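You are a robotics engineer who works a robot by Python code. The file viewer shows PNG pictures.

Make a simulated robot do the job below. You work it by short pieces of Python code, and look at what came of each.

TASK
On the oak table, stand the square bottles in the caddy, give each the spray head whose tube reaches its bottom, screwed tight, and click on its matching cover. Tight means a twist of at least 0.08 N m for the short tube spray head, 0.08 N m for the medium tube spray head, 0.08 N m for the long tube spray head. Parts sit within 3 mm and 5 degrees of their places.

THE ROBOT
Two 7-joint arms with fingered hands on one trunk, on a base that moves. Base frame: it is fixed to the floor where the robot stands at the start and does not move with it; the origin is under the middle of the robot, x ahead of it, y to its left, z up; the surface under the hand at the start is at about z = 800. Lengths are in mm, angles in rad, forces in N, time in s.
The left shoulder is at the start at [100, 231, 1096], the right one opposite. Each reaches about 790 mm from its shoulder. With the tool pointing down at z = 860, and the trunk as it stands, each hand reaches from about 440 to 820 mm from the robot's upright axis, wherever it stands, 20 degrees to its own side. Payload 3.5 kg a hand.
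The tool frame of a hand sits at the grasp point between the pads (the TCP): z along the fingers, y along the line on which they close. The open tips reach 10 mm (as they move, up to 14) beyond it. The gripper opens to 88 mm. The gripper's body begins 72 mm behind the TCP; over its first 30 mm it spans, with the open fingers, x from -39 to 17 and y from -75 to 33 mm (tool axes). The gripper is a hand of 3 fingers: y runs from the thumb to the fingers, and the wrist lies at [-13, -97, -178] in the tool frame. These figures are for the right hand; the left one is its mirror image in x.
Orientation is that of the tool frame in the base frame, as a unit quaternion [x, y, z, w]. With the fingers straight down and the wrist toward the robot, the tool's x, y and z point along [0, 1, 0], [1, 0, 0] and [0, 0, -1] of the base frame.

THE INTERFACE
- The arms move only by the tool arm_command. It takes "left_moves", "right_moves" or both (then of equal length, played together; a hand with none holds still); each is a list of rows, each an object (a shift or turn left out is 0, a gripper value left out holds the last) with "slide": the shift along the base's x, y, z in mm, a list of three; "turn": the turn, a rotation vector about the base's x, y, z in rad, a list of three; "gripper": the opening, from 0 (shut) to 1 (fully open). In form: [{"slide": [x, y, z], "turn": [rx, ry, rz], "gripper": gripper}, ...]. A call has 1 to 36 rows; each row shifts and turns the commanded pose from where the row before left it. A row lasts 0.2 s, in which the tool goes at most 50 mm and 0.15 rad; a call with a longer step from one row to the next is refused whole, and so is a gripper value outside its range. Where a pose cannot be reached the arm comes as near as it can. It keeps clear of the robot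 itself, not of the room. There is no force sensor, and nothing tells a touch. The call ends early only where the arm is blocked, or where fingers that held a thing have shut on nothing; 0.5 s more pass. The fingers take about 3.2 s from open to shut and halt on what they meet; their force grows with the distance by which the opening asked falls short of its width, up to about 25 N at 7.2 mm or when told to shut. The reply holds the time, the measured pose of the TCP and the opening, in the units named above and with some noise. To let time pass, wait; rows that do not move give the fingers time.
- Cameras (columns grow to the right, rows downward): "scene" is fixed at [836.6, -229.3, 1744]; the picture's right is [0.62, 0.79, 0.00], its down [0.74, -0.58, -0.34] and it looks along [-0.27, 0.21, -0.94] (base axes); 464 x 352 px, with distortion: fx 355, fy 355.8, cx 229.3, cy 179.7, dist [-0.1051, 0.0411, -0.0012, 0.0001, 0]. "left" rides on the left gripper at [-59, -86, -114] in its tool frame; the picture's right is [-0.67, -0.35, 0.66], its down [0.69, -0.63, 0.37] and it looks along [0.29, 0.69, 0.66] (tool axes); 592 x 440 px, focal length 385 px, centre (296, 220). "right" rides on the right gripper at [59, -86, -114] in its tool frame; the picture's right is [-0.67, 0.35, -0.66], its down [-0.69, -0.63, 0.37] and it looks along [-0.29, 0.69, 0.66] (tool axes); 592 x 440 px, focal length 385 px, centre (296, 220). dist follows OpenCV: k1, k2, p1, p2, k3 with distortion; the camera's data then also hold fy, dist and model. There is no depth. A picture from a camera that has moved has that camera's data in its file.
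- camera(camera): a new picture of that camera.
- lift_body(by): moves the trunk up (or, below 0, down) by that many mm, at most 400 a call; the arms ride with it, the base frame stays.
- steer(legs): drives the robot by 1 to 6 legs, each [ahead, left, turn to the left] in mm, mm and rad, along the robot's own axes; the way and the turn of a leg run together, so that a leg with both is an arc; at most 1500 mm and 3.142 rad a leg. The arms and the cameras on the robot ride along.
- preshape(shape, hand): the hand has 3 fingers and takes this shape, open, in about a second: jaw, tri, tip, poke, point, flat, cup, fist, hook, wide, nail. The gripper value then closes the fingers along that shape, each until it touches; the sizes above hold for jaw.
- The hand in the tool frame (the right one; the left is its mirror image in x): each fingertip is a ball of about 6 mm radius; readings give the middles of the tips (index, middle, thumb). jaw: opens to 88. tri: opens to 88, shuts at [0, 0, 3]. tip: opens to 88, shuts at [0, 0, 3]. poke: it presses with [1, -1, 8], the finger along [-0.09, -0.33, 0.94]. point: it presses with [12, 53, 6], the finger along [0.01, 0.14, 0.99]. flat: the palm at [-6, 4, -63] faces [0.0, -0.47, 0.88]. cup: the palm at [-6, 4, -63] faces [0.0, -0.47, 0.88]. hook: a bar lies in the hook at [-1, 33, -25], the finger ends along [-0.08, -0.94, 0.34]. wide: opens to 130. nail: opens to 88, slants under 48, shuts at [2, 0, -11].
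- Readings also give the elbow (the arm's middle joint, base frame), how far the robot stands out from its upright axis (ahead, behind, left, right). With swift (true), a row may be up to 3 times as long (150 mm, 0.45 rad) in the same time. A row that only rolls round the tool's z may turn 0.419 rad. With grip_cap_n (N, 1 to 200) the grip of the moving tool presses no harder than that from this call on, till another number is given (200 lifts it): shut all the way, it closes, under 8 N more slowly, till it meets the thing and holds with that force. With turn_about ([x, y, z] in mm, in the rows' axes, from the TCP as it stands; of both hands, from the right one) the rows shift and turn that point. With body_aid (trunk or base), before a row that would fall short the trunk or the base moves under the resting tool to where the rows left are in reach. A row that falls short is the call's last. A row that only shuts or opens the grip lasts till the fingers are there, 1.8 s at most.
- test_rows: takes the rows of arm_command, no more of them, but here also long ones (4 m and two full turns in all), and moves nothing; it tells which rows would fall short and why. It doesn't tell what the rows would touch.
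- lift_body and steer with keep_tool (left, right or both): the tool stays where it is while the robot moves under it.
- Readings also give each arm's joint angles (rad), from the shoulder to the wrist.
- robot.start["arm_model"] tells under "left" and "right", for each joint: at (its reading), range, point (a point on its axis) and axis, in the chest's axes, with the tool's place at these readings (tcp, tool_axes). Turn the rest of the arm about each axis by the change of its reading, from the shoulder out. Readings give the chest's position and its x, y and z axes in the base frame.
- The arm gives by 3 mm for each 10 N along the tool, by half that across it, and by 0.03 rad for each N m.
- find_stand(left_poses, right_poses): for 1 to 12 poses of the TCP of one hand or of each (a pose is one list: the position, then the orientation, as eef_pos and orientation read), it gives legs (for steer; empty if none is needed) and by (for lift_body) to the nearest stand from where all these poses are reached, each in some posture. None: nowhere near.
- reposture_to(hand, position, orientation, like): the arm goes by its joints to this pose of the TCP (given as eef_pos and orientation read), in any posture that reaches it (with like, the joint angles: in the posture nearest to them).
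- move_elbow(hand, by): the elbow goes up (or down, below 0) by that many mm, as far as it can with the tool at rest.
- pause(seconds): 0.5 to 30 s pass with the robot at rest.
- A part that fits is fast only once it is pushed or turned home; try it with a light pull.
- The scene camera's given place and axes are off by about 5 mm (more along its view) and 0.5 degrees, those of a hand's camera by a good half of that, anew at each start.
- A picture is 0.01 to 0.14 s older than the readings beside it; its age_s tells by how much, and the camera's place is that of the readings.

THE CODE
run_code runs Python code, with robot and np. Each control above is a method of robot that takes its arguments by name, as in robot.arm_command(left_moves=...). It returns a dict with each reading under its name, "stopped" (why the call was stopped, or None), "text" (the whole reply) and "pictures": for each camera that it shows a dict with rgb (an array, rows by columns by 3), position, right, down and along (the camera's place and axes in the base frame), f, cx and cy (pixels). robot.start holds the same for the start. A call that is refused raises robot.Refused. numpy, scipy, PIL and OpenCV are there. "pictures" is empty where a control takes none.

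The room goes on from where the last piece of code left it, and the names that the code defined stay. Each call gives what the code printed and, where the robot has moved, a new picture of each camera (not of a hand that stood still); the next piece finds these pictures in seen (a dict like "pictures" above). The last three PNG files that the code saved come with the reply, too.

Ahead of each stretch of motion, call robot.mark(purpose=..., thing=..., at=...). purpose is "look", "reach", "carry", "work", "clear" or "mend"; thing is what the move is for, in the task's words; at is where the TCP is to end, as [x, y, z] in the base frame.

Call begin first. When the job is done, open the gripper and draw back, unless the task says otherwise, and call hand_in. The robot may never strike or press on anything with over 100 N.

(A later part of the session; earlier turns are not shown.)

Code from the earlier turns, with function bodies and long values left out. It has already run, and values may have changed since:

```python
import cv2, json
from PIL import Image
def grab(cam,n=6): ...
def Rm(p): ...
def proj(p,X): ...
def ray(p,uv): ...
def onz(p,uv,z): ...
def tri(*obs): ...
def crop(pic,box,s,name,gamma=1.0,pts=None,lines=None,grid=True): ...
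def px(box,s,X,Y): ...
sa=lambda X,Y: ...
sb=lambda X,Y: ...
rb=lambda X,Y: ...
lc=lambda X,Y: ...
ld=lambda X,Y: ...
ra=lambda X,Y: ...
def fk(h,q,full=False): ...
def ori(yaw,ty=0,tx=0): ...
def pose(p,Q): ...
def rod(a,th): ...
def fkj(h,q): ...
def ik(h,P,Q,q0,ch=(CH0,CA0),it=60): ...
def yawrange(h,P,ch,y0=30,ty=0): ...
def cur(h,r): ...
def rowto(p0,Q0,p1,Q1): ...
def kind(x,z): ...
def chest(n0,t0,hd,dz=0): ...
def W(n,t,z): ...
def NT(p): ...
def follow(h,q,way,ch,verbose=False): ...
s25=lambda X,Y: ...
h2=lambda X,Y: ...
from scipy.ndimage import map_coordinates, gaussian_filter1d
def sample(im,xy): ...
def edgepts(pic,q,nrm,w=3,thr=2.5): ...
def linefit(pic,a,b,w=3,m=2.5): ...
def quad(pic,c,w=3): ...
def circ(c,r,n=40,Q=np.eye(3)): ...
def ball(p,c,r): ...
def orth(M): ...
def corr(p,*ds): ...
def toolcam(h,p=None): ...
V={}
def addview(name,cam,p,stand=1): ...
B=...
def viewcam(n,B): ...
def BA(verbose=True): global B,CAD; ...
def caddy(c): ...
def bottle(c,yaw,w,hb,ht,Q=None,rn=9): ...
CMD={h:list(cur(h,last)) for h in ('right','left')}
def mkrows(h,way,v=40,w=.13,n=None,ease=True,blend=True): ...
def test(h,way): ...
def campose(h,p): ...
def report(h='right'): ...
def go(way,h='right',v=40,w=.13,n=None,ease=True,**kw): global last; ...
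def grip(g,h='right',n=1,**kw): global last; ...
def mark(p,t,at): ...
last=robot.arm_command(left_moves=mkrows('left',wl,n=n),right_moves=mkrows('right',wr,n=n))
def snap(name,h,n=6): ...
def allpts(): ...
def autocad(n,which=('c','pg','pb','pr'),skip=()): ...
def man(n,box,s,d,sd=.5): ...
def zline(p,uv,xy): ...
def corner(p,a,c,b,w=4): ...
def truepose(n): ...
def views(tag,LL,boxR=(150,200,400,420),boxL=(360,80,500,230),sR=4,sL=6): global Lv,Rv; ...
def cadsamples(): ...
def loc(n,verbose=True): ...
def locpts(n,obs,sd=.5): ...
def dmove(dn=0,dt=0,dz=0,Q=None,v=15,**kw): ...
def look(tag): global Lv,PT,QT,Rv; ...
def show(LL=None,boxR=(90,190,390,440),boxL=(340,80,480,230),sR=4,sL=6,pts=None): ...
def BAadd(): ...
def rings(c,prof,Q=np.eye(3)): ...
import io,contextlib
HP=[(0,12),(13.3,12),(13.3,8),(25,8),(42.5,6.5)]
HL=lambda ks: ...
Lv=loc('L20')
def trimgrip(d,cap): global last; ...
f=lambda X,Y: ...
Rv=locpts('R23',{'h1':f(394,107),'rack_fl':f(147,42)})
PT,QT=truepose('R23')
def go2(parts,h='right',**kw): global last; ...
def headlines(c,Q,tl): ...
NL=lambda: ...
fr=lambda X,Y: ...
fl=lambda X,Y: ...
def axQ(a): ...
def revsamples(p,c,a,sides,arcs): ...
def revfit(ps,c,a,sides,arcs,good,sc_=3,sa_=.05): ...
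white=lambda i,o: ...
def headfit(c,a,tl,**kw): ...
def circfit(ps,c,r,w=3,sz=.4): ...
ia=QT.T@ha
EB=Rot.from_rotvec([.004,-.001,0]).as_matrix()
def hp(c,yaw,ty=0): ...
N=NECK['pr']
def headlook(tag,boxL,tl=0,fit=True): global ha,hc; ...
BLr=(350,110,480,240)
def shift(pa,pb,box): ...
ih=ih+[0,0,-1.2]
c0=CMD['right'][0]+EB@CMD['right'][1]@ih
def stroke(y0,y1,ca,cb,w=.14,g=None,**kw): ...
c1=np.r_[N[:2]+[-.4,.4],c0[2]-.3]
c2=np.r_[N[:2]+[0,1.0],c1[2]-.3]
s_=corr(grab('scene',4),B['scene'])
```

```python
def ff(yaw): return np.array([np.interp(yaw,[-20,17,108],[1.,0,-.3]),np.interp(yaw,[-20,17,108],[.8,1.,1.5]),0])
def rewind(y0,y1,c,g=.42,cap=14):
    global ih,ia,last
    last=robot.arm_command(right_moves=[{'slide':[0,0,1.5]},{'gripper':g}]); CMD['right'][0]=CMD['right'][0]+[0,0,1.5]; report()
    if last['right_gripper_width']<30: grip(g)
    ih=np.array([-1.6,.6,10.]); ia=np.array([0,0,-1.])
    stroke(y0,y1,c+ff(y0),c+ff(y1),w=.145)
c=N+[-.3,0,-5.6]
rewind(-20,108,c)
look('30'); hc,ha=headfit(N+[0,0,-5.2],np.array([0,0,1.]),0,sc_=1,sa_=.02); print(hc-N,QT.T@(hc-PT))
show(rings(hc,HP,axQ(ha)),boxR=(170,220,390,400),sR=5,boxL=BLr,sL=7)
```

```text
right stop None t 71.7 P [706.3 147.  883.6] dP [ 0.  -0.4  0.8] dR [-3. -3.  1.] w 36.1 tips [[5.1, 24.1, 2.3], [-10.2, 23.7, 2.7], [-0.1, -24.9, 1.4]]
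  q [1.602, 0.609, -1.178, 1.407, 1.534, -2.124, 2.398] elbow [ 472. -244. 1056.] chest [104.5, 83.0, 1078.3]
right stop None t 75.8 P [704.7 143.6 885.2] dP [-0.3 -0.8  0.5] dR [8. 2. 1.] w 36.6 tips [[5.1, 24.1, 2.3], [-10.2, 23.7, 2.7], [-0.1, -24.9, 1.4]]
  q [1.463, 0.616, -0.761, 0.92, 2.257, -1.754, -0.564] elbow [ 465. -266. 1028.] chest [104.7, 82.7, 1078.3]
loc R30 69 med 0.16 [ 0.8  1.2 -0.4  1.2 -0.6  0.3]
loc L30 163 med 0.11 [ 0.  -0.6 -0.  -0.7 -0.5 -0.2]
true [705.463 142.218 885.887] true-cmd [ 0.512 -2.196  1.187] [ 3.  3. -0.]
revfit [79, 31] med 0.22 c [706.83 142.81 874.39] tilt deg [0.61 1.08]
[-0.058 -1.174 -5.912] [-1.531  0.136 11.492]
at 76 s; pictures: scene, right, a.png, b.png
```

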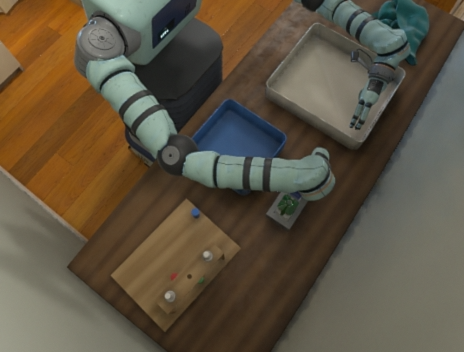

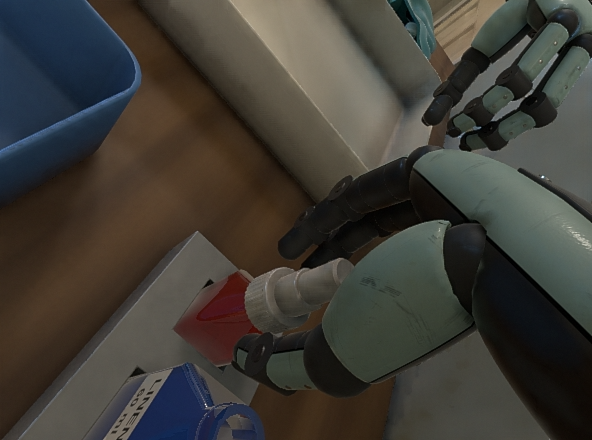

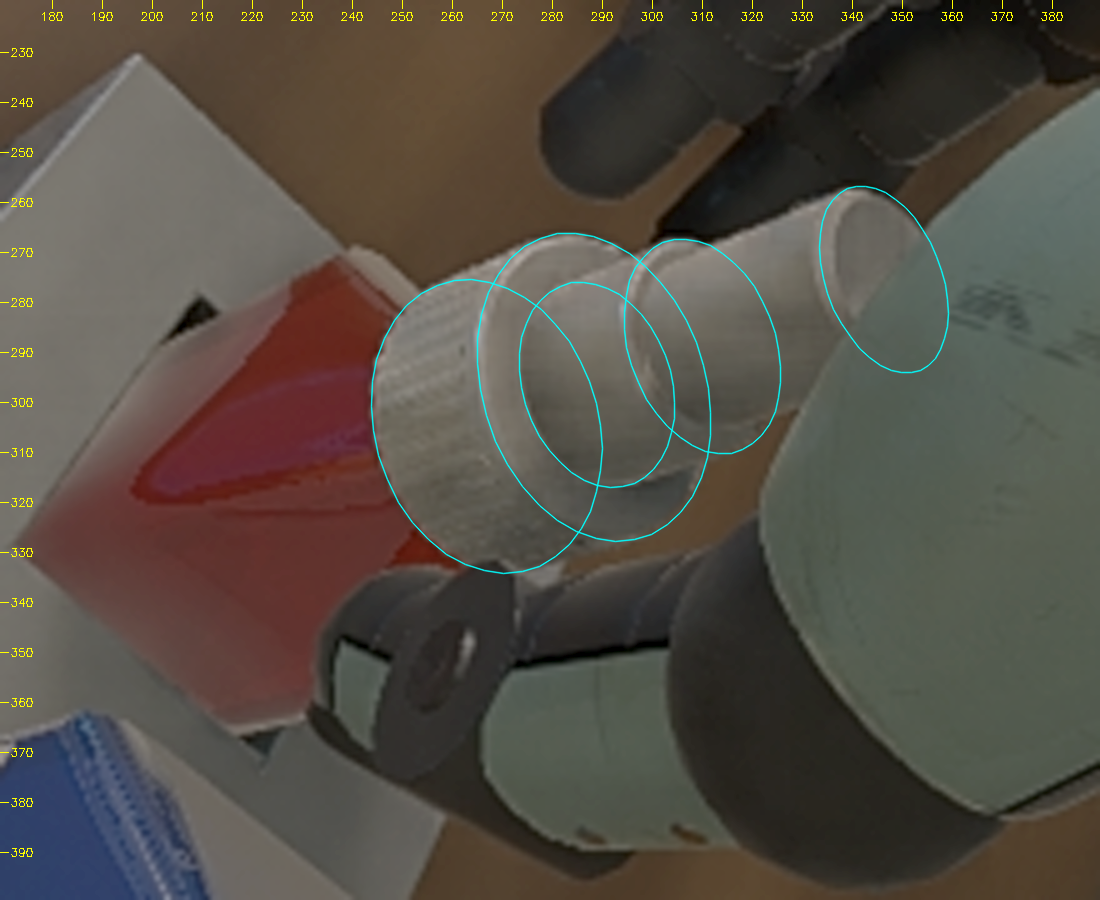

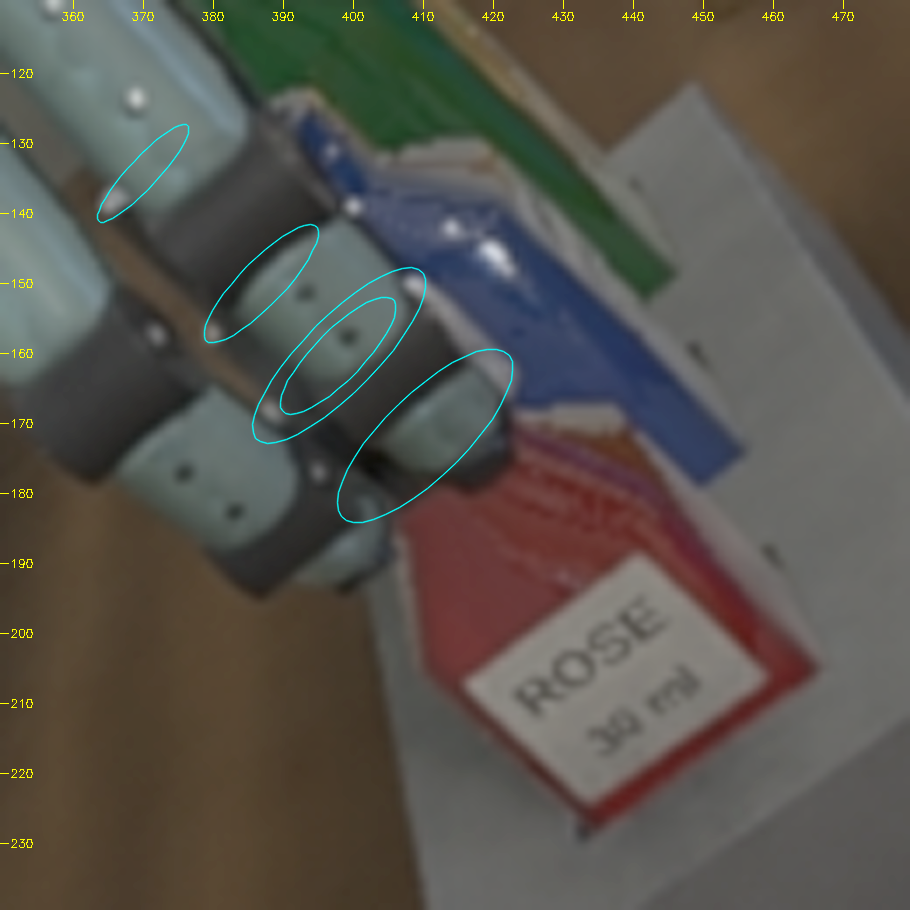

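```python
def nozzle(p,c,a):
    Q=axQ(a); d=p['position']-c; az0=np.degrees(np.arctan2(d[1],d[0])); az=np.arange(az0-85,az0+85,2.); z=np.arange(42,28,-.25)
    A_,Z_=np.meshgrid(np.radians(az),z); X=np.stack([6.5*np.cos(A_),6.5*np.sin(A_),Z_],-1).reshape(-1,3)@Q.T+c
    im=sample(p['rgb'],proj(p,X)).reshape(len(z),len(az),3); im=cv2.resize((255*(im/255)**.6).astype(np.uint8),None,fx=6,fy=5)
    for t in range(int(az[0]//20+1)*20,int(az[-1]),20):
        x=int((t-az[0])/2*6+3); cv2.line(im,(x,0),(x,8),(255,255,0)); cv2.putText(im,str(t%360),(x-12,20),0,.4,(255,255,0))
    return im[:,:500]
def noz(name='c.png'): Image.fromarray(np.hstack([nozzle(Rv,hc,ha),nozzle(Lv,hc,ha)])).save(name)
def closeon(dz=0,cap=14):
    global last
    if dz: last=robot.arm_command(right_moves=[{'slide':[0,0,float(dz)]},{'gripper':0.}],grip_cap_n=cap); CMD['right'][0]=CMD['right'][0]+[0,0,dz]; report()
    else: grip(0,grip_cap_n=cap)
    if last['right_gripper_width']>24: grip(0)
    assert 13<last['right_gripper_width']<24
im29=np.hstack([nozzle(viewcam(n,B),np.array([705.04,144.81,875.51]),np.array([-.033,0,1])) for n in ('R29','L29')])
closeon(-1)
c=c+[0,0,-1]; cb=c+[0,0,-1.3]
stroke(108,-20,c+ff(108),cb+ff(-20))
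headlook('31',BLr); Image.fromarray(np.vstack([im29,np.hstack([nozzle(Rv,hc,ha),nozzle(Lv,hc,ha)])])).save('c.png')
```

```text
right stop None t 77.5 P [704.2 142.8 883.6] dP [-0.8 -1.6 -0.1] dR [ 6.  1. -1.] w 17.6 tips [[5.3, 13.1, 3.8], [-9.5, 13.9, 2.5], [-0.3, -15.4, 2.3]]
  q [1.459, 0.616, -0.763, 0.922, 2.253, -1.749, -0.564] elbow [ 463. -265. 1025.] chest [105.0, 82.0, 1077.3]
right stop None t 81.5 P [706.7 146.  881.8] dP [-0.9 -0.5 -0.6] dR [ 1. -3.  4.] w 14.6 tips [[4.9, 13.5, 3.1], [-9.8, 13.0, 3.3], [-0.3, -15.4, 2.3]]
  q [1.609, 0.628, -1.197, 1.412, 1.531, -2.068, 2.382] elbow [ 469. -252. 1061.] chest [104.5, 82.4, 1077.7]
loc R31 145 med 0.1 [ 0.8 -1.1  0.2 -0.5 -0.5 -0.4]
loc L31 202 med 0.12 [ 0.6  0.2  0.6  1.5 -0.6 -0.4]
true [707.237 146.734 883.776] true-cmd [-0.334  0.247  1.376] [-0. -4.  1.]
pred-neck [ 0.394  1.006 -6.517] [-0.15   0.233]
revfit [53, 67] med 0.31 c [705.85 144.94 874.54] tilt deg [-0.67 -0.53]
fit-neck [-1.036  0.958 -5.757] inhand [-2.135 -0.726  9.237] [-0.016 -0.004 -1.   ]
at 81 s; pictures: scene, right, a.png, b.png, c.png
```

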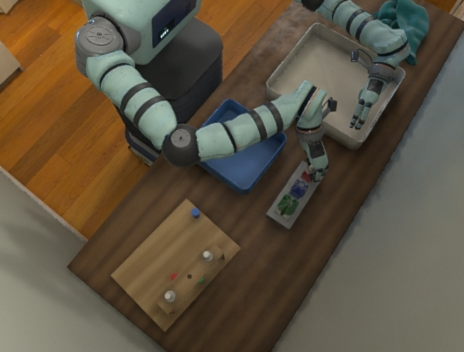

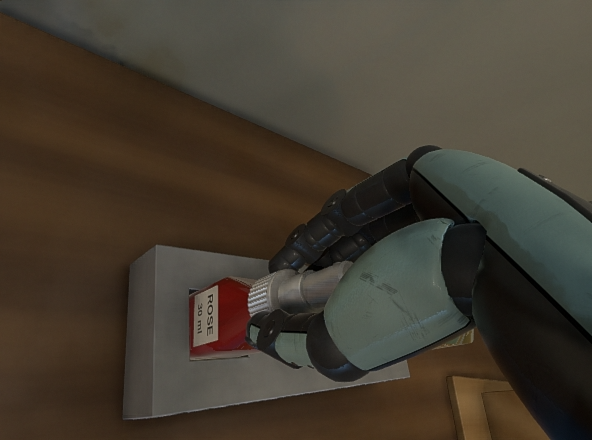

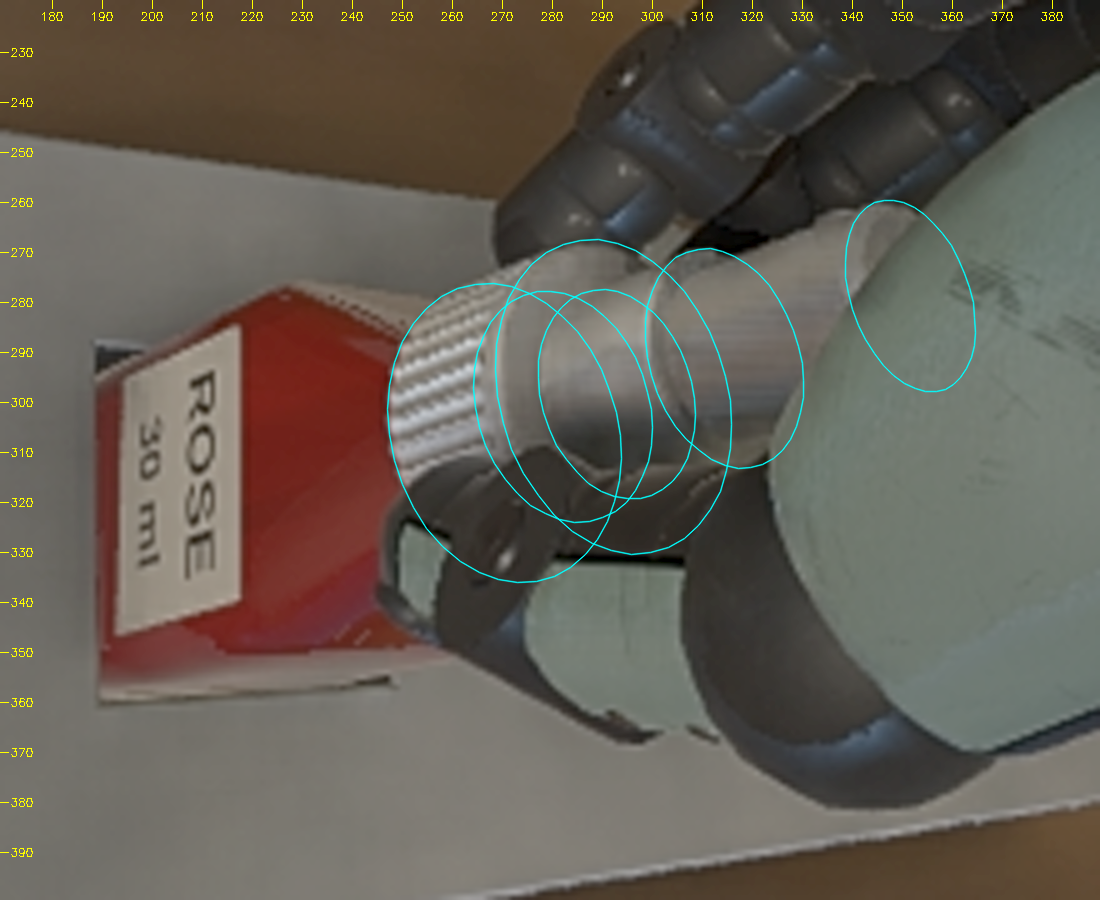

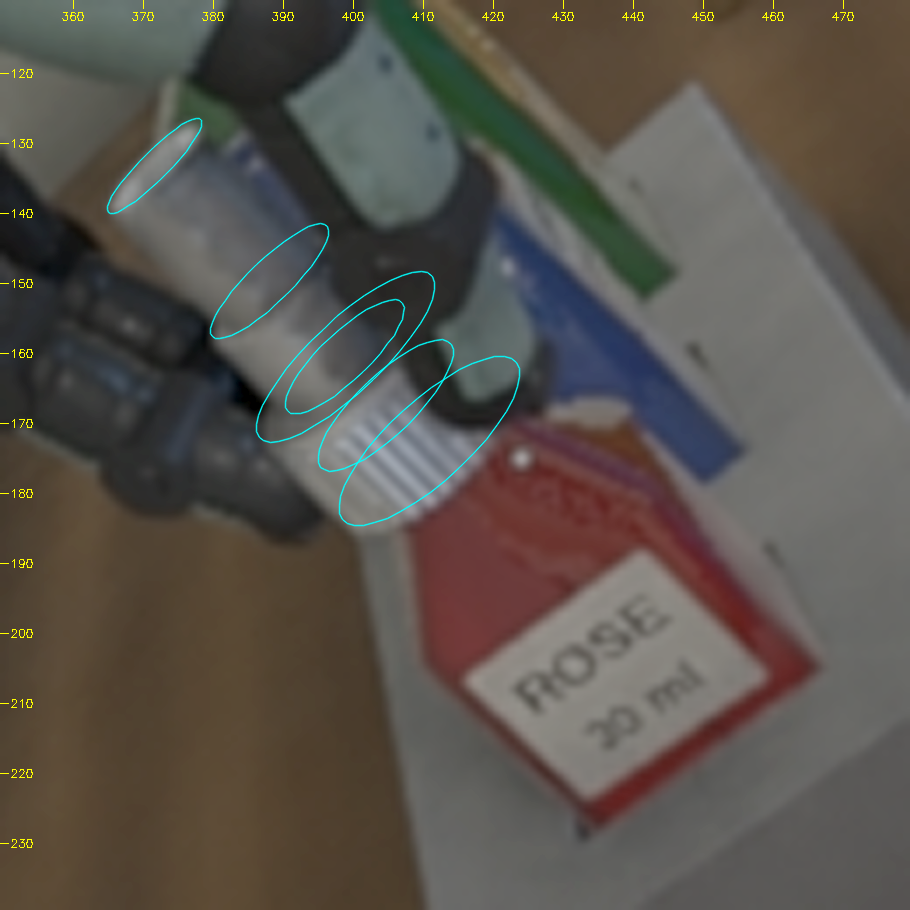

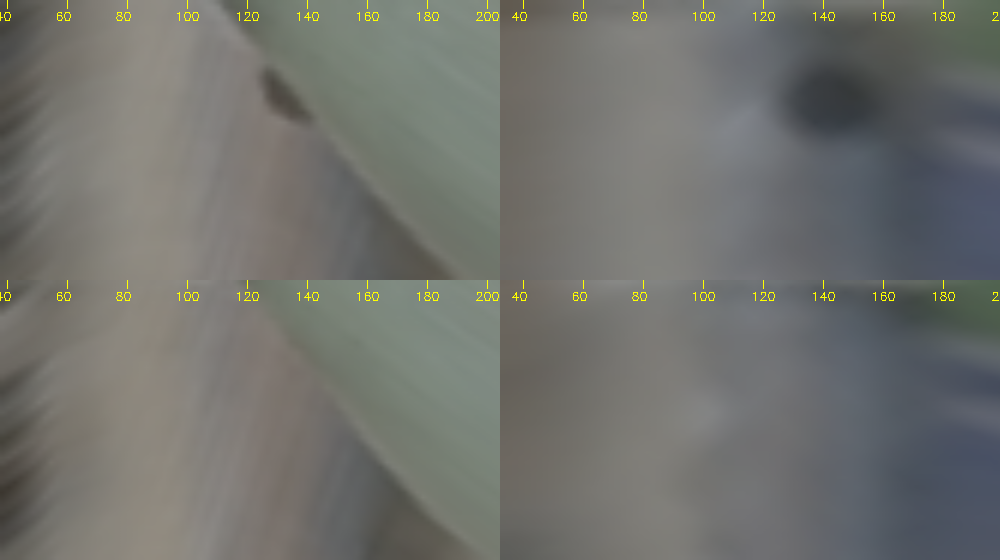

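```python
def ff(yaw): return np.array([np.interp(yaw,[-20,17,108],[.2,0,-.3]),np.interp(yaw,[-20,17,108],[.2,.8,1.6]),0])
c=N+[-.3,0,-7.2]
rewind(-20,108,c)
look('32'); hc,ha=headfit(N+[0,0,-6.5],np.array([0,0,1.]),0,sc_=1,sa_=.02); print(hc-N,QT.T@(hc-PT)); imA=np.hstack([nozzle(Rv,hc,ha),nozzle(Lv,hc,ha)])
closeon()
stroke(108,-20,c+ff(108),c+[0,0,-1]+ff(-20))
headlook('33',BLr); Image.fromarray(np.vstack([imA,np.hstack([nozzle(Rv,hc,ha),nozzle(Lv,hc,ha)])])).save('c.png')
```

```text
right stop None t 82.9 P [707.1 146.4 884.2] dP [-0.5 -0.1  0.3] dR [ 1. -3.  5.] w 34.6 tips [[6.2, 24.0, 4.2], [-9.8, 25.7, 3.8], [0.4, -25.0, 2.4]]
  q [1.613, 0.63, -1.196, 1.414, 1.534, -2.07, 2.381] elbow [ 472. -250. 1063.] chest [104.5, 82.2, 1077.7]
right stop None t 86.9 P [704.7 145.4 881.7] dP [-0.3  0.9 -1.4] dR [1. 3. 1.] w 34.5 tips [[6.2, 24.0, 4.2], [-9.8, 25.7, 3.8], [0.4, -25.0, 2.4]]
  q [1.466, 0.616, -0.785, 0.915, 2.264, -1.735, -0.574] elbow [ 466. -269. 1028.] chest [104.9, 82.2, 1077.3]
loc R32 67 med 0.11 [ 1.   0.1 -0.5  0.5 -1.1 -0.5]
loc L32 168 med 0.12 [ 0.6  0.1  0.5  1.7 -0.6 -0.5]
true [705.095 144.905 881.48 ] true-cmd [ 0.144  0.391 -1.62 ] [ 4.  2. -0.]
revfit [79, 31] med 0.23 c [706.6  143.11 872.86] tilt deg [ 0.3  -0.03]
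[-0.288 -0.872 -7.445] [-0.898 -2.179  8.621]
right stop None t 88.4 P [704.8 145.3 881.9] dP [-0.2  0.8 -1.2] dR [-1.  4. -3.] w 16.6 tips [[4.8, 12.1, 3.8], [-11.2, 12.8, 3.2], [0.5, -15.2, 1.8]]
  q [1.466, 0.616, -0.785, 0.916, 2.262, -1.733, -0.572] elbow [ 466. -269. 1028.] chest [104.8, 82.0, 1077.3]
right stop None t 92.5 P [706.2 144.2 880.4] dP [-0.6 -1.7 -1.7] dR [ 1. -1.  4.] w 15.2 tips [[6.8, 11.3, 2.7], [-8.4, 13.8, 2.5], [1.3, -15.5, 2.4]]
  q [1.634, 0.646, -1.239, 1.424, 1.548, -2.033, 2.386] elbow [ 473. -249. 1066.] chest [104.8, 82.3, 1077.3]
loc R33 161 med 0.12 [-0.5 -1.6 -1.1  0.7 -0.4 -2. ]
loc L33 203 med 0.13 [ 0.5  0.3  0.6  1.5 -0.8 -0.4]
true [706.463 144.782 882.315] true-cmd [-0.308 -1.106  0.215] [ 2. -1.  2.]
pred-neck [-0.402 -0.922 -7.982] [-0.012  0.093]
revfit [50, 83] med 0.29 c [704.95 143.68 873.64] tilt deg [-2.43 -1.37]
fit-neck [-1.939 -0.3   -6.659] inhand [-1.54  -1.056  8.676] [-0.038 -0.031 -0.999]
at 92 s; pictures: scene, a.png, b.png, c.png
```

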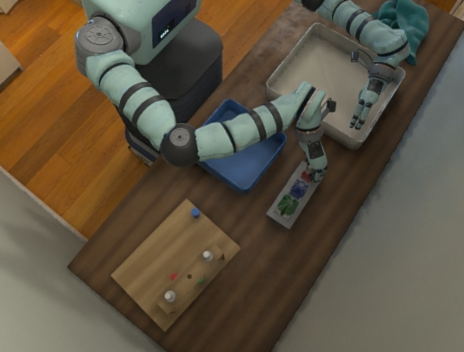

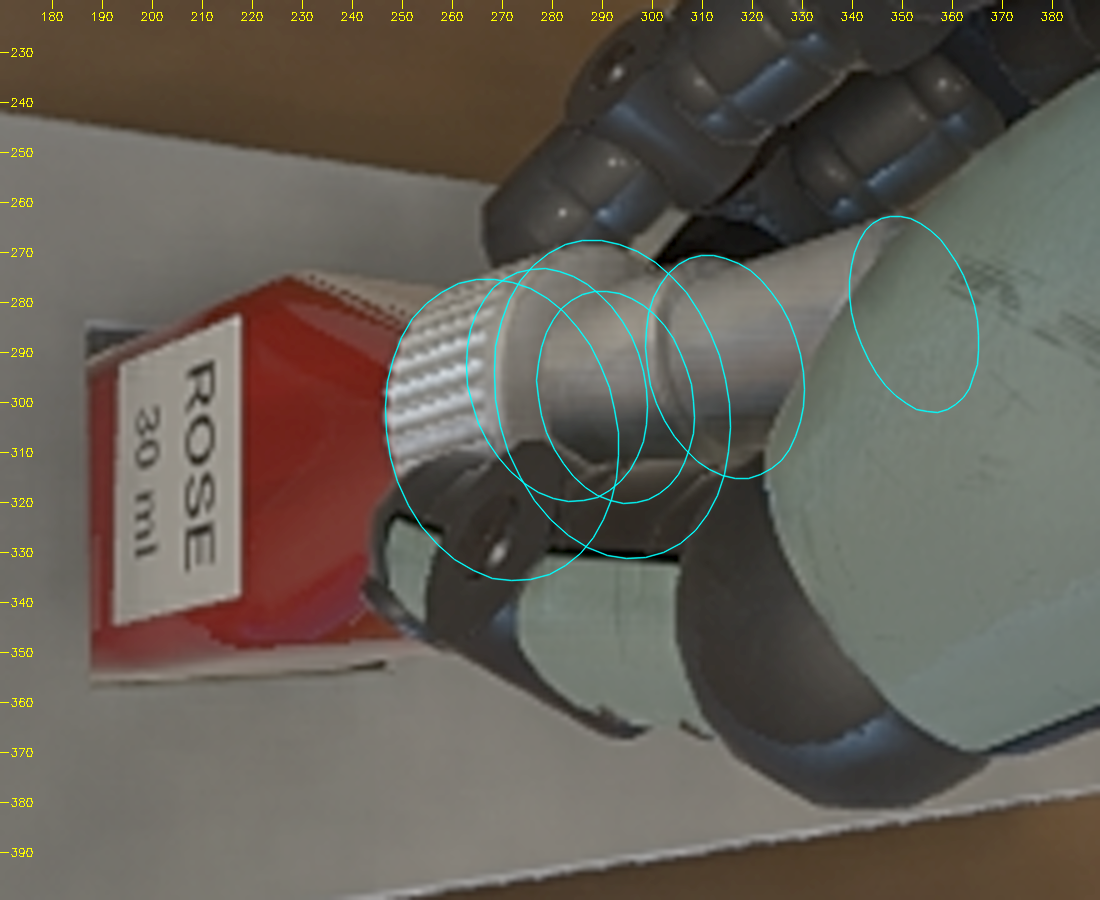

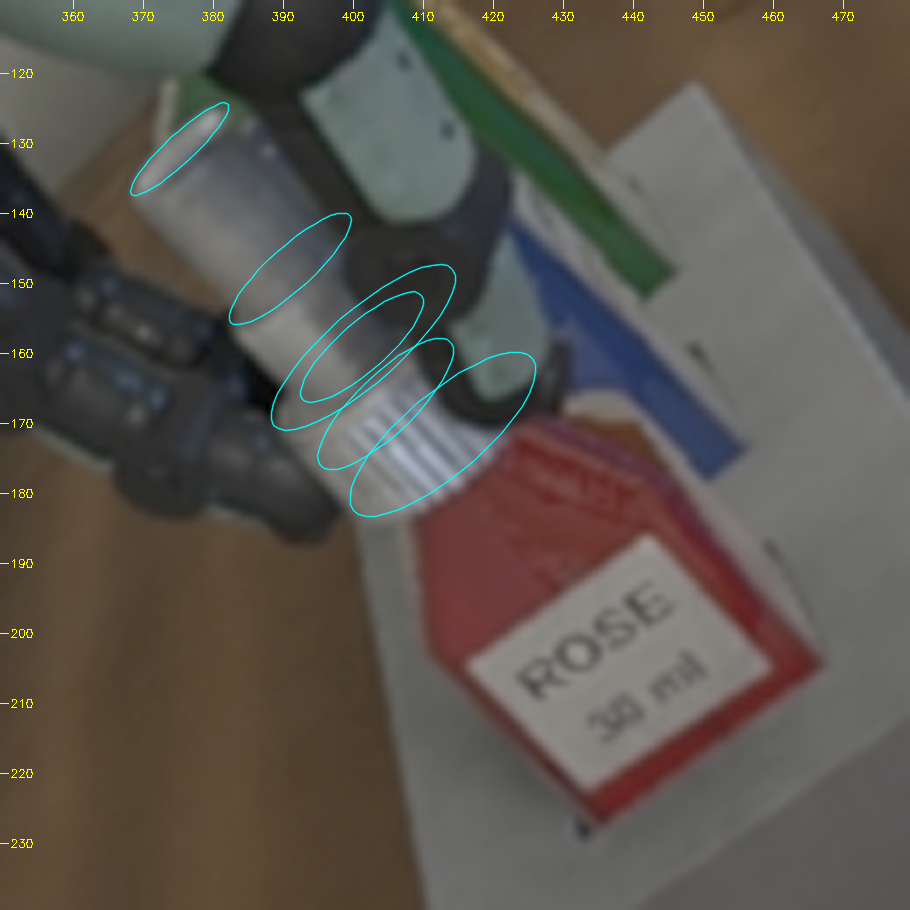

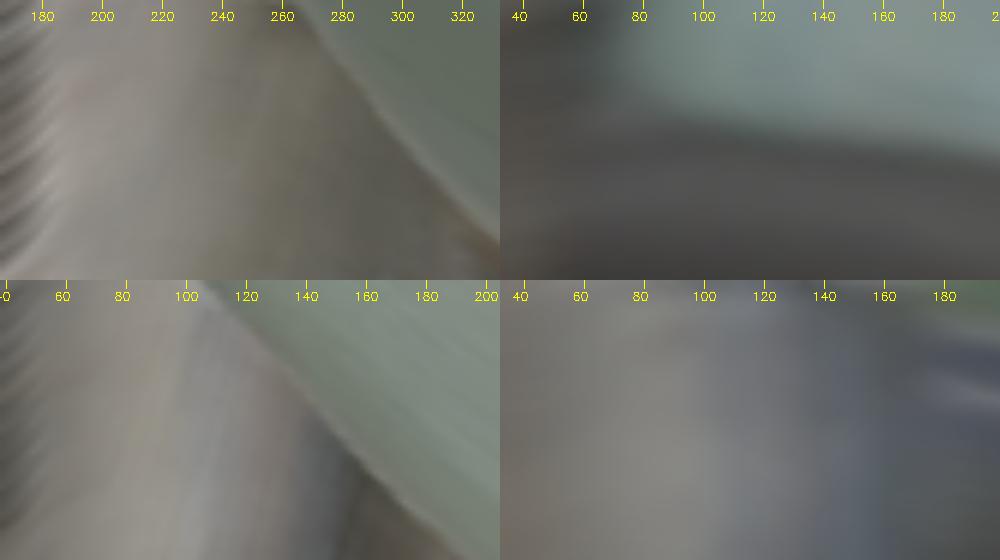

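```python
def ribs(p,c,a,az,z=np.arange(2.5,9.5,.25)):
    Q=axQ(a); A_,Z_=np.meshgrid(np.radians(az),z); X=np.stack([11.9*np.cos(A_),11.9*np.sin(A_),Z_],-1).reshape(-1,3)@Q.T+c
    v=sample(p['rgb'],proj(p,X)).reshape(len(z),len(az),3).mean(2); return v
def ribphase(p,c,a,az,nr=None):
    v=ribs(p,c,a,az).mean(0); v=(v-gaussian_filter1d(v,16))*np.hanning(len(v))
    if nr is None:
        ns=np.arange(24,70); nr=ns[np.argmax([abs((v*np.exp(1j*n*np.radians(az))).sum()) for n in ns])]
    s=(v*np.exp(1j*nr*np.radians(az))).sum(); return nr,round(np.degrees(np.angle(s))/nr%(360/nr),2),round(abs(s)/len(v),2)
AZ=np.arange(85,140,.25)
def ribstate(): return [ribphase(p,hc,ha,AZ,NR) for p in (Rv,Lv)],np.vstack([ribs(p,hc,ha,AZ) for p in (Rv,Lv)])
NR=None; r0,i0=ribstate(); print(r0)
cc=c+[0,0,-1]+ff(-20)
stroke(-20,-24,cc,cc+[0,0,-.6])
hc0,ha0=hc,ha
look('34'); hc,ha=headfit(hc0,ha0,0,sc_=.5,sa_=.01)
r1,i1=ribstate(); print(r1)
im=np.vstack([i0[:28],i1[:28],i0[28:],i1[28:]]); Image.fromarray(cv2.resize(np.clip(im*1.5,0,255).astype(np.uint8),None,fx=4,fy=4)).save('a.png')
```

```text
[(np.int64(36), np.float64(6.98), np.float64(5.1)), (np.int64(35), np.float64(3.72), np.float64(2.35))]
right stop None t 93.2 P [706.1 145.4 881.1] dP [-0.8 -0.5 -0.4] dR [ 2. -2.  3.] w 15.4 tips [[6.8, 11.3, 2.7], [-8.4, 13.8, 2.5], [1.3, -15.5, 2.4]]
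  q [1.649, 0.62, -1.255, 1.382, 1.588, -2.079, 2.464] elbow [ 475. -245. 1071.] chest [104.5, 82.3, 1077.4]
loc R34 128 med 0.14 [ 0.8 -0.8 -1.7  0.1 -1.3 -0.3]
loc L34 210 med 0.13 [ 0.5  0.2  0.6  1.5 -0.5 -0.2]
true [706.644 145.78  881.757] true-cmd [-0.245 -0.105  0.257] [-1. -2.  1.]
revfit [49, 84] med 0.35 c [705.01 144.68 873.32] tilt deg [-1.93 -0.88]
[(np.int64(37), np.float64(5.7), np.float64(4.49)), (np.int64(34), np.float64(8.06), np.float64(1.68))]
at 93 s; pictures: scene, right, a.png
```

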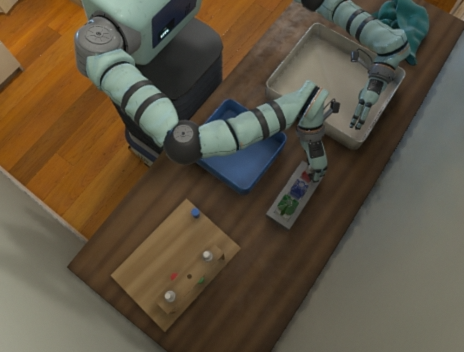

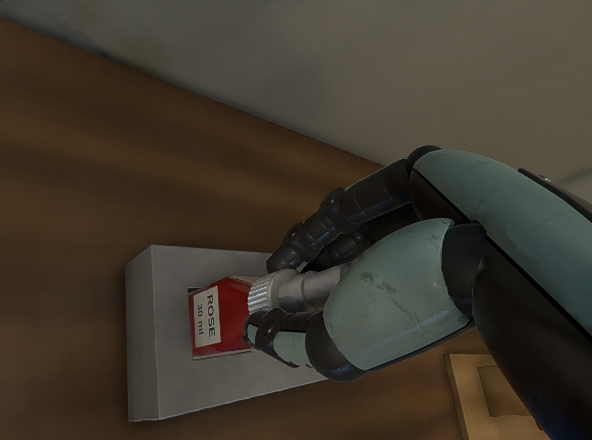

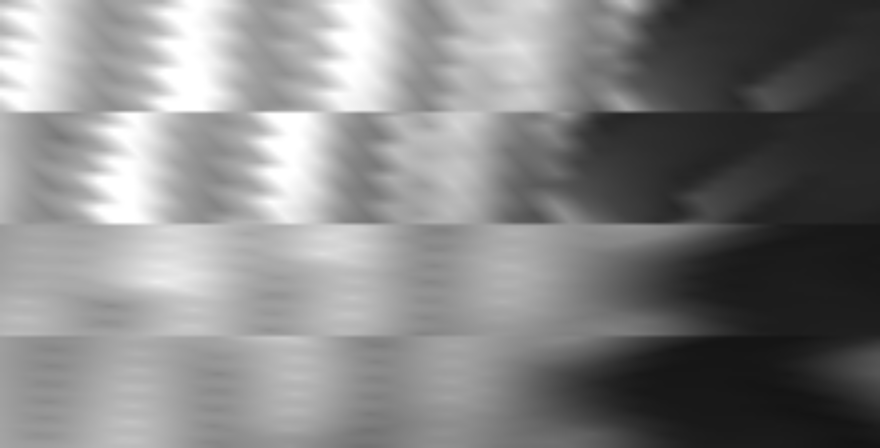

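```python
NR=36
c=N+[-.3,-.3,-8.0]
rewind(-24,108,c)
look('35'); hc,ha=headfit(N+[0,0,-7.8],np.array([0,0,1.]),0,sc_=1,sa_=.02); print(hc-N,QT.T@(hc-PT)); noz()
show(rings(hc,HP,axQ(ha)),boxR=(170,220,390,400),sR=5,boxL=BLr,sL=7)
```

```text
right stop None t 94.9 P [705.8 147.2 882.6] dP [-1.1  1.3 -0.4] dR [ 2. -2.  3.] w 36.4 tips [[4.4, 23.4, 3.4], [-9.5, 25.5, 3.7], [0.3, -24.5, 3.5]]
  q [1.653, 0.623, -1.255, 1.388, 1.597, -2.086, 2.471] elbow [ 476. -245. 1068.] chest [104.6, 82.3, 1077.3]
right stop None t 98.8 P [703.8 143.8 883.2] dP [-1.2 -0.4  0.9] dR [5. 5. 3.] w 36.6 tips [[4.4, 23.4, 3.4], [-9.5, 25.5, 3.7], [0.3, -24.5, 3.5]]
  q [1.477, 0.628, -0.813, 0.92, 2.29, -1.721, -0.585] elbow [ 467. -265. 1032.] chest [105.0, 82.1, 1077.0]
loc R35 67 med 0.15 [-0.   0.8 -0.8  1.4 -0.5 -0.6]
loc L35 163 med 0.17 [ 0.6  0.3  0.5  1.5 -0.4 -0.5]
true [704.671 143.726 883.872] true-cmd [-0.279 -0.488  1.572] [6. 3. 3.]
revfit [80, 32] med 0.25 c [706.9  143.56 871.85] tilt deg [0.48 1.14]
[ 0.013 -0.419 -8.447] [-2.104 -0.883 12.01 ]
at 99 s; pictures: scene, right, c.png, a.png, b.png
```

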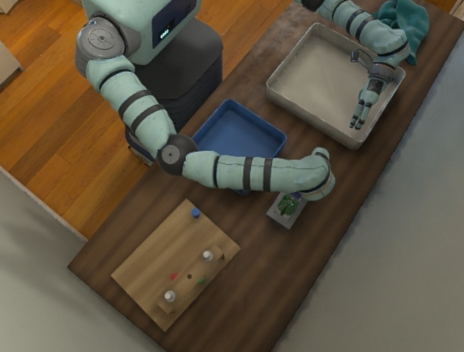

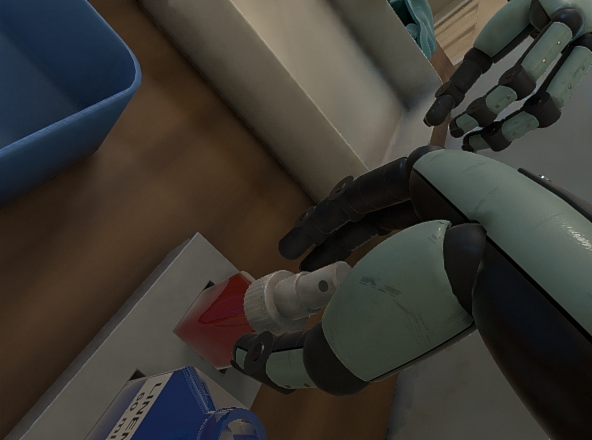

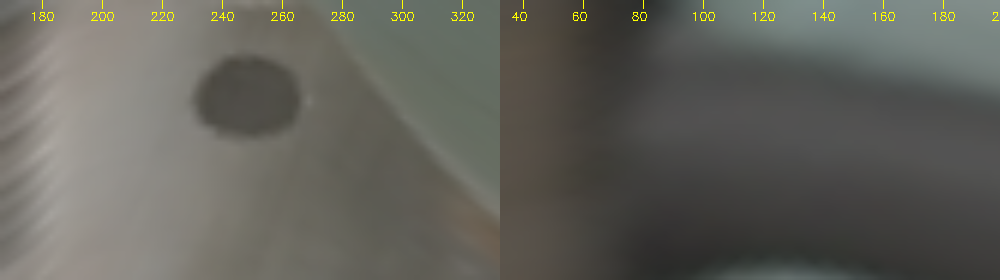

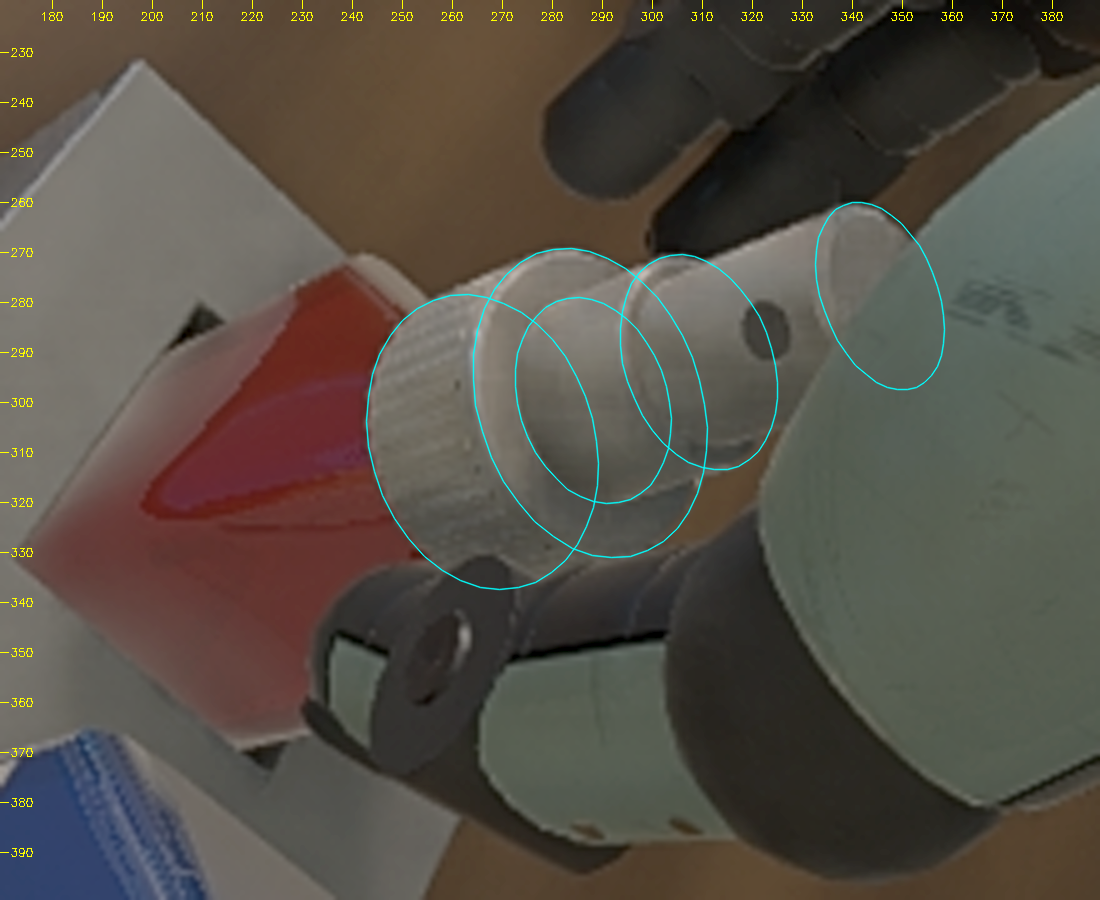

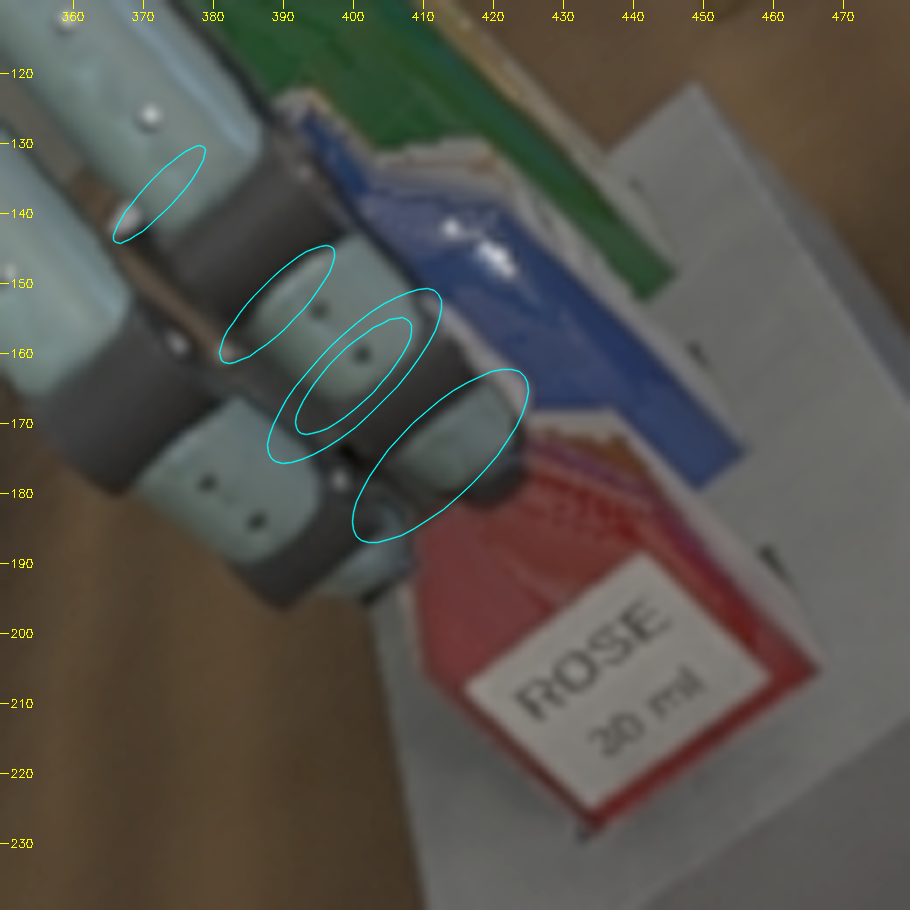

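```python
def nozaz(p,c,a):
    Q=axQ(a); d=p['position']-c; az0=np.degrees(np.arctan2(d[1],d[0])); az=np.arange(az0-84,az0+84,2.); z=np.arange(42,30,-.25)
    A_,Z_=np.meshgrid(np.radians(az),z); X=np.stack([6.5*np.cos(A_),6.5*np.sin(A_),Z_],-1).reshape(-1,3)@Q.T+c
    im=np.log(sample(p['rgb'],proj(p,X)).reshape(len(z),len(az),3).mean(2)+3).astype(np.float32)
    u,v=np.meshgrid(np.arange(-12,13)*2/18.,np.arange(-11,12)*.25/2.05); T=-(np.hypot(u,v)<1).astype(np.float32); T=cv2.GaussianBlur(T,(0,0),1)
    m=cv2.matchTemplate(im,T,cv2.TM_CCOEFF_NORMED); _,s,_,l=cv2.minMaxLoc(m); return round(az[l[0]+12]%360),round(s,2)
def track(tag):
    global hc,ha
    with contextlib.redirect_stdout(io.StringIO()):
        look(tag); hc,ha=headfit(PT+QT@(ih+[0,-1,-.7]),QT@ia,0,sc_=1,sa_=.03)
    r=[nozaz(Rv,hc,ha),nozaz(Lv,hc,ha)]; print(tag,'nozzle',r,'head-neck',(hc-N).round(1),np.degrees(ha[:2]).round(1),'inhand',(QT.T@(hc-PT)).round(1),'true-cmd',(PT-CMD['right'][0]).round(1),'Lloc',B['v_L'+tag].round(1))
    b=max(r,key=lambda x:x[1]); return b[0] if b[1]>.7 else None
closeon(-2)
c=c+[0,0,-2]; y=108; nz=track('36'); ims=[np.hstack([nozzle(Rv,hc,ha),nozzle(Lv,hc,ha)])]
for i,y1 in enumerate((65,22,-20)):
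    cb=c+[0,0,-.4]; stroke(y,y1,c+ff(y),cb+ff(y1)); c=cb
    n1=track('37_%d'%i); ims.append(np.hstack([nozzle(Rv,hc,ha),nozzle(Lv,hc,ha)])); dy=y-y1; y=y1
    if n1 is None or nz is None or (nz-n1+20)%360-20<dy-12: break
    nz=n1
Image.fromarray(np.vstack(ims)).save('c.png')
show(rings(hc,HP,axQ(ha)),boxR=(170,220,390,400),sR=5,boxL=BLr,sL=7)
```

```text
right stop None t 100.6 P [703.8 143.6 880.3] dP [-1.2 -0.6  0. ] dR [5. 5. 1.] w 16.8 tips [[3.6, 12.9, 2.7], [-10.5, 14.3, 3.4], [-0.5, -14.9, 3.0]]
  q [1.471, 0.627, -0.813, 0.92, 2.283, -1.716, -0.586] elbow [ 464. -268. 1032.] chest [105.0, 82.1, 1077.0]
36 nozzle [(248, 0.94), (90, 0.71)] head-neck [-0.1 -0.6 -7.1] [1.  2.1] inhand [-2.1 -0.2  9. ] true-cmd [-0.2 -1.2  2. ] Lloc [ 0.5  0.2  0.5  1.3 -0.6 -0.6]
right stop None t 102.5 P [704.3 144.7 880.5] dP [-0.4 -0.3  0.6] dR [ 5. -5. -5.] w 16.7 tips [[6.3, 11.8, 2.7], [-9.0, 14.6, 2.6], [-0.5, -14.9, 3.0]]
  q [1.407, 0.84, -0.965, 1.421, 1.728, -1.213, 0.295] elbow [ 443. -329. 1036.] chest [103.7, 80.7, 1079.1]
37_0 nozzle [(209, 0.87), (58, 0.41)] head-neck [-0.4 -0.5 -8.3] [1.  0.1] inhand [-2.2 -0.1  8.6] true-cmd [-0.3 -0.6  0.7] Lloc [ 0.5  0.2  0.6  1.4 -0.5 -0.5]
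right stop None t 104.2 P [704.9 146.1 879.2] dP [-0.5  0.3 -0.3] dR [ 7. -3. -4.] w 16.7 tips [[6.3, 11.8, 2.7], [-9.0, 14.6, 2.6], [-0.5, -14.9, 3.0]]
  q [1.497, 0.822, -1.122, 1.585, 1.34, -1.475, 1.459] elbow [ 447. -314. 1053.] chest [103.5, 81.1, 1079.1]
37_1 nozzle [(164, 0.91), (164, 0.82)] head-neck [-1.3 -0.7 -8.1] [ 1.8 -1.5] inhand [-1.7 -0.4  8.5] true-cmd [-0.1 -0.7  1.2] Lloc [ 0.6  0.2  0.6  1.3 -0.5 -0.5]
right stop None t 106.0 P [706.6 144.3 877.5] dP [-0.2 -1.3 -1.6] dR [-3. -1.  1.] w 16.7 tips [[6.3, 11.8, 2.7], [-9.0, 14.6, 2.6], [1.1, -14.3, 1.2]]
  q [1.653, 0.648, -1.279, 1.417, 1.553, -2.005, 2.388] elbow [ 470. -253. 1070.] chest [104.7, 82.4, 1080.4]
37_2 nozzle [(120, 0.83), (122, 0.85)] head-neck [-1.  -0.8 -8.2] [-0.9 -1.9] inhand [-1.3 -0.6  7.9] true-cmd [ 0.1 -1.3  0.9] Lloc [ 0.5  0.3  0.7  1.6 -0.8 -0.4]
at 106 s; pictures: scene, right, c.png, a.png, b.png
```

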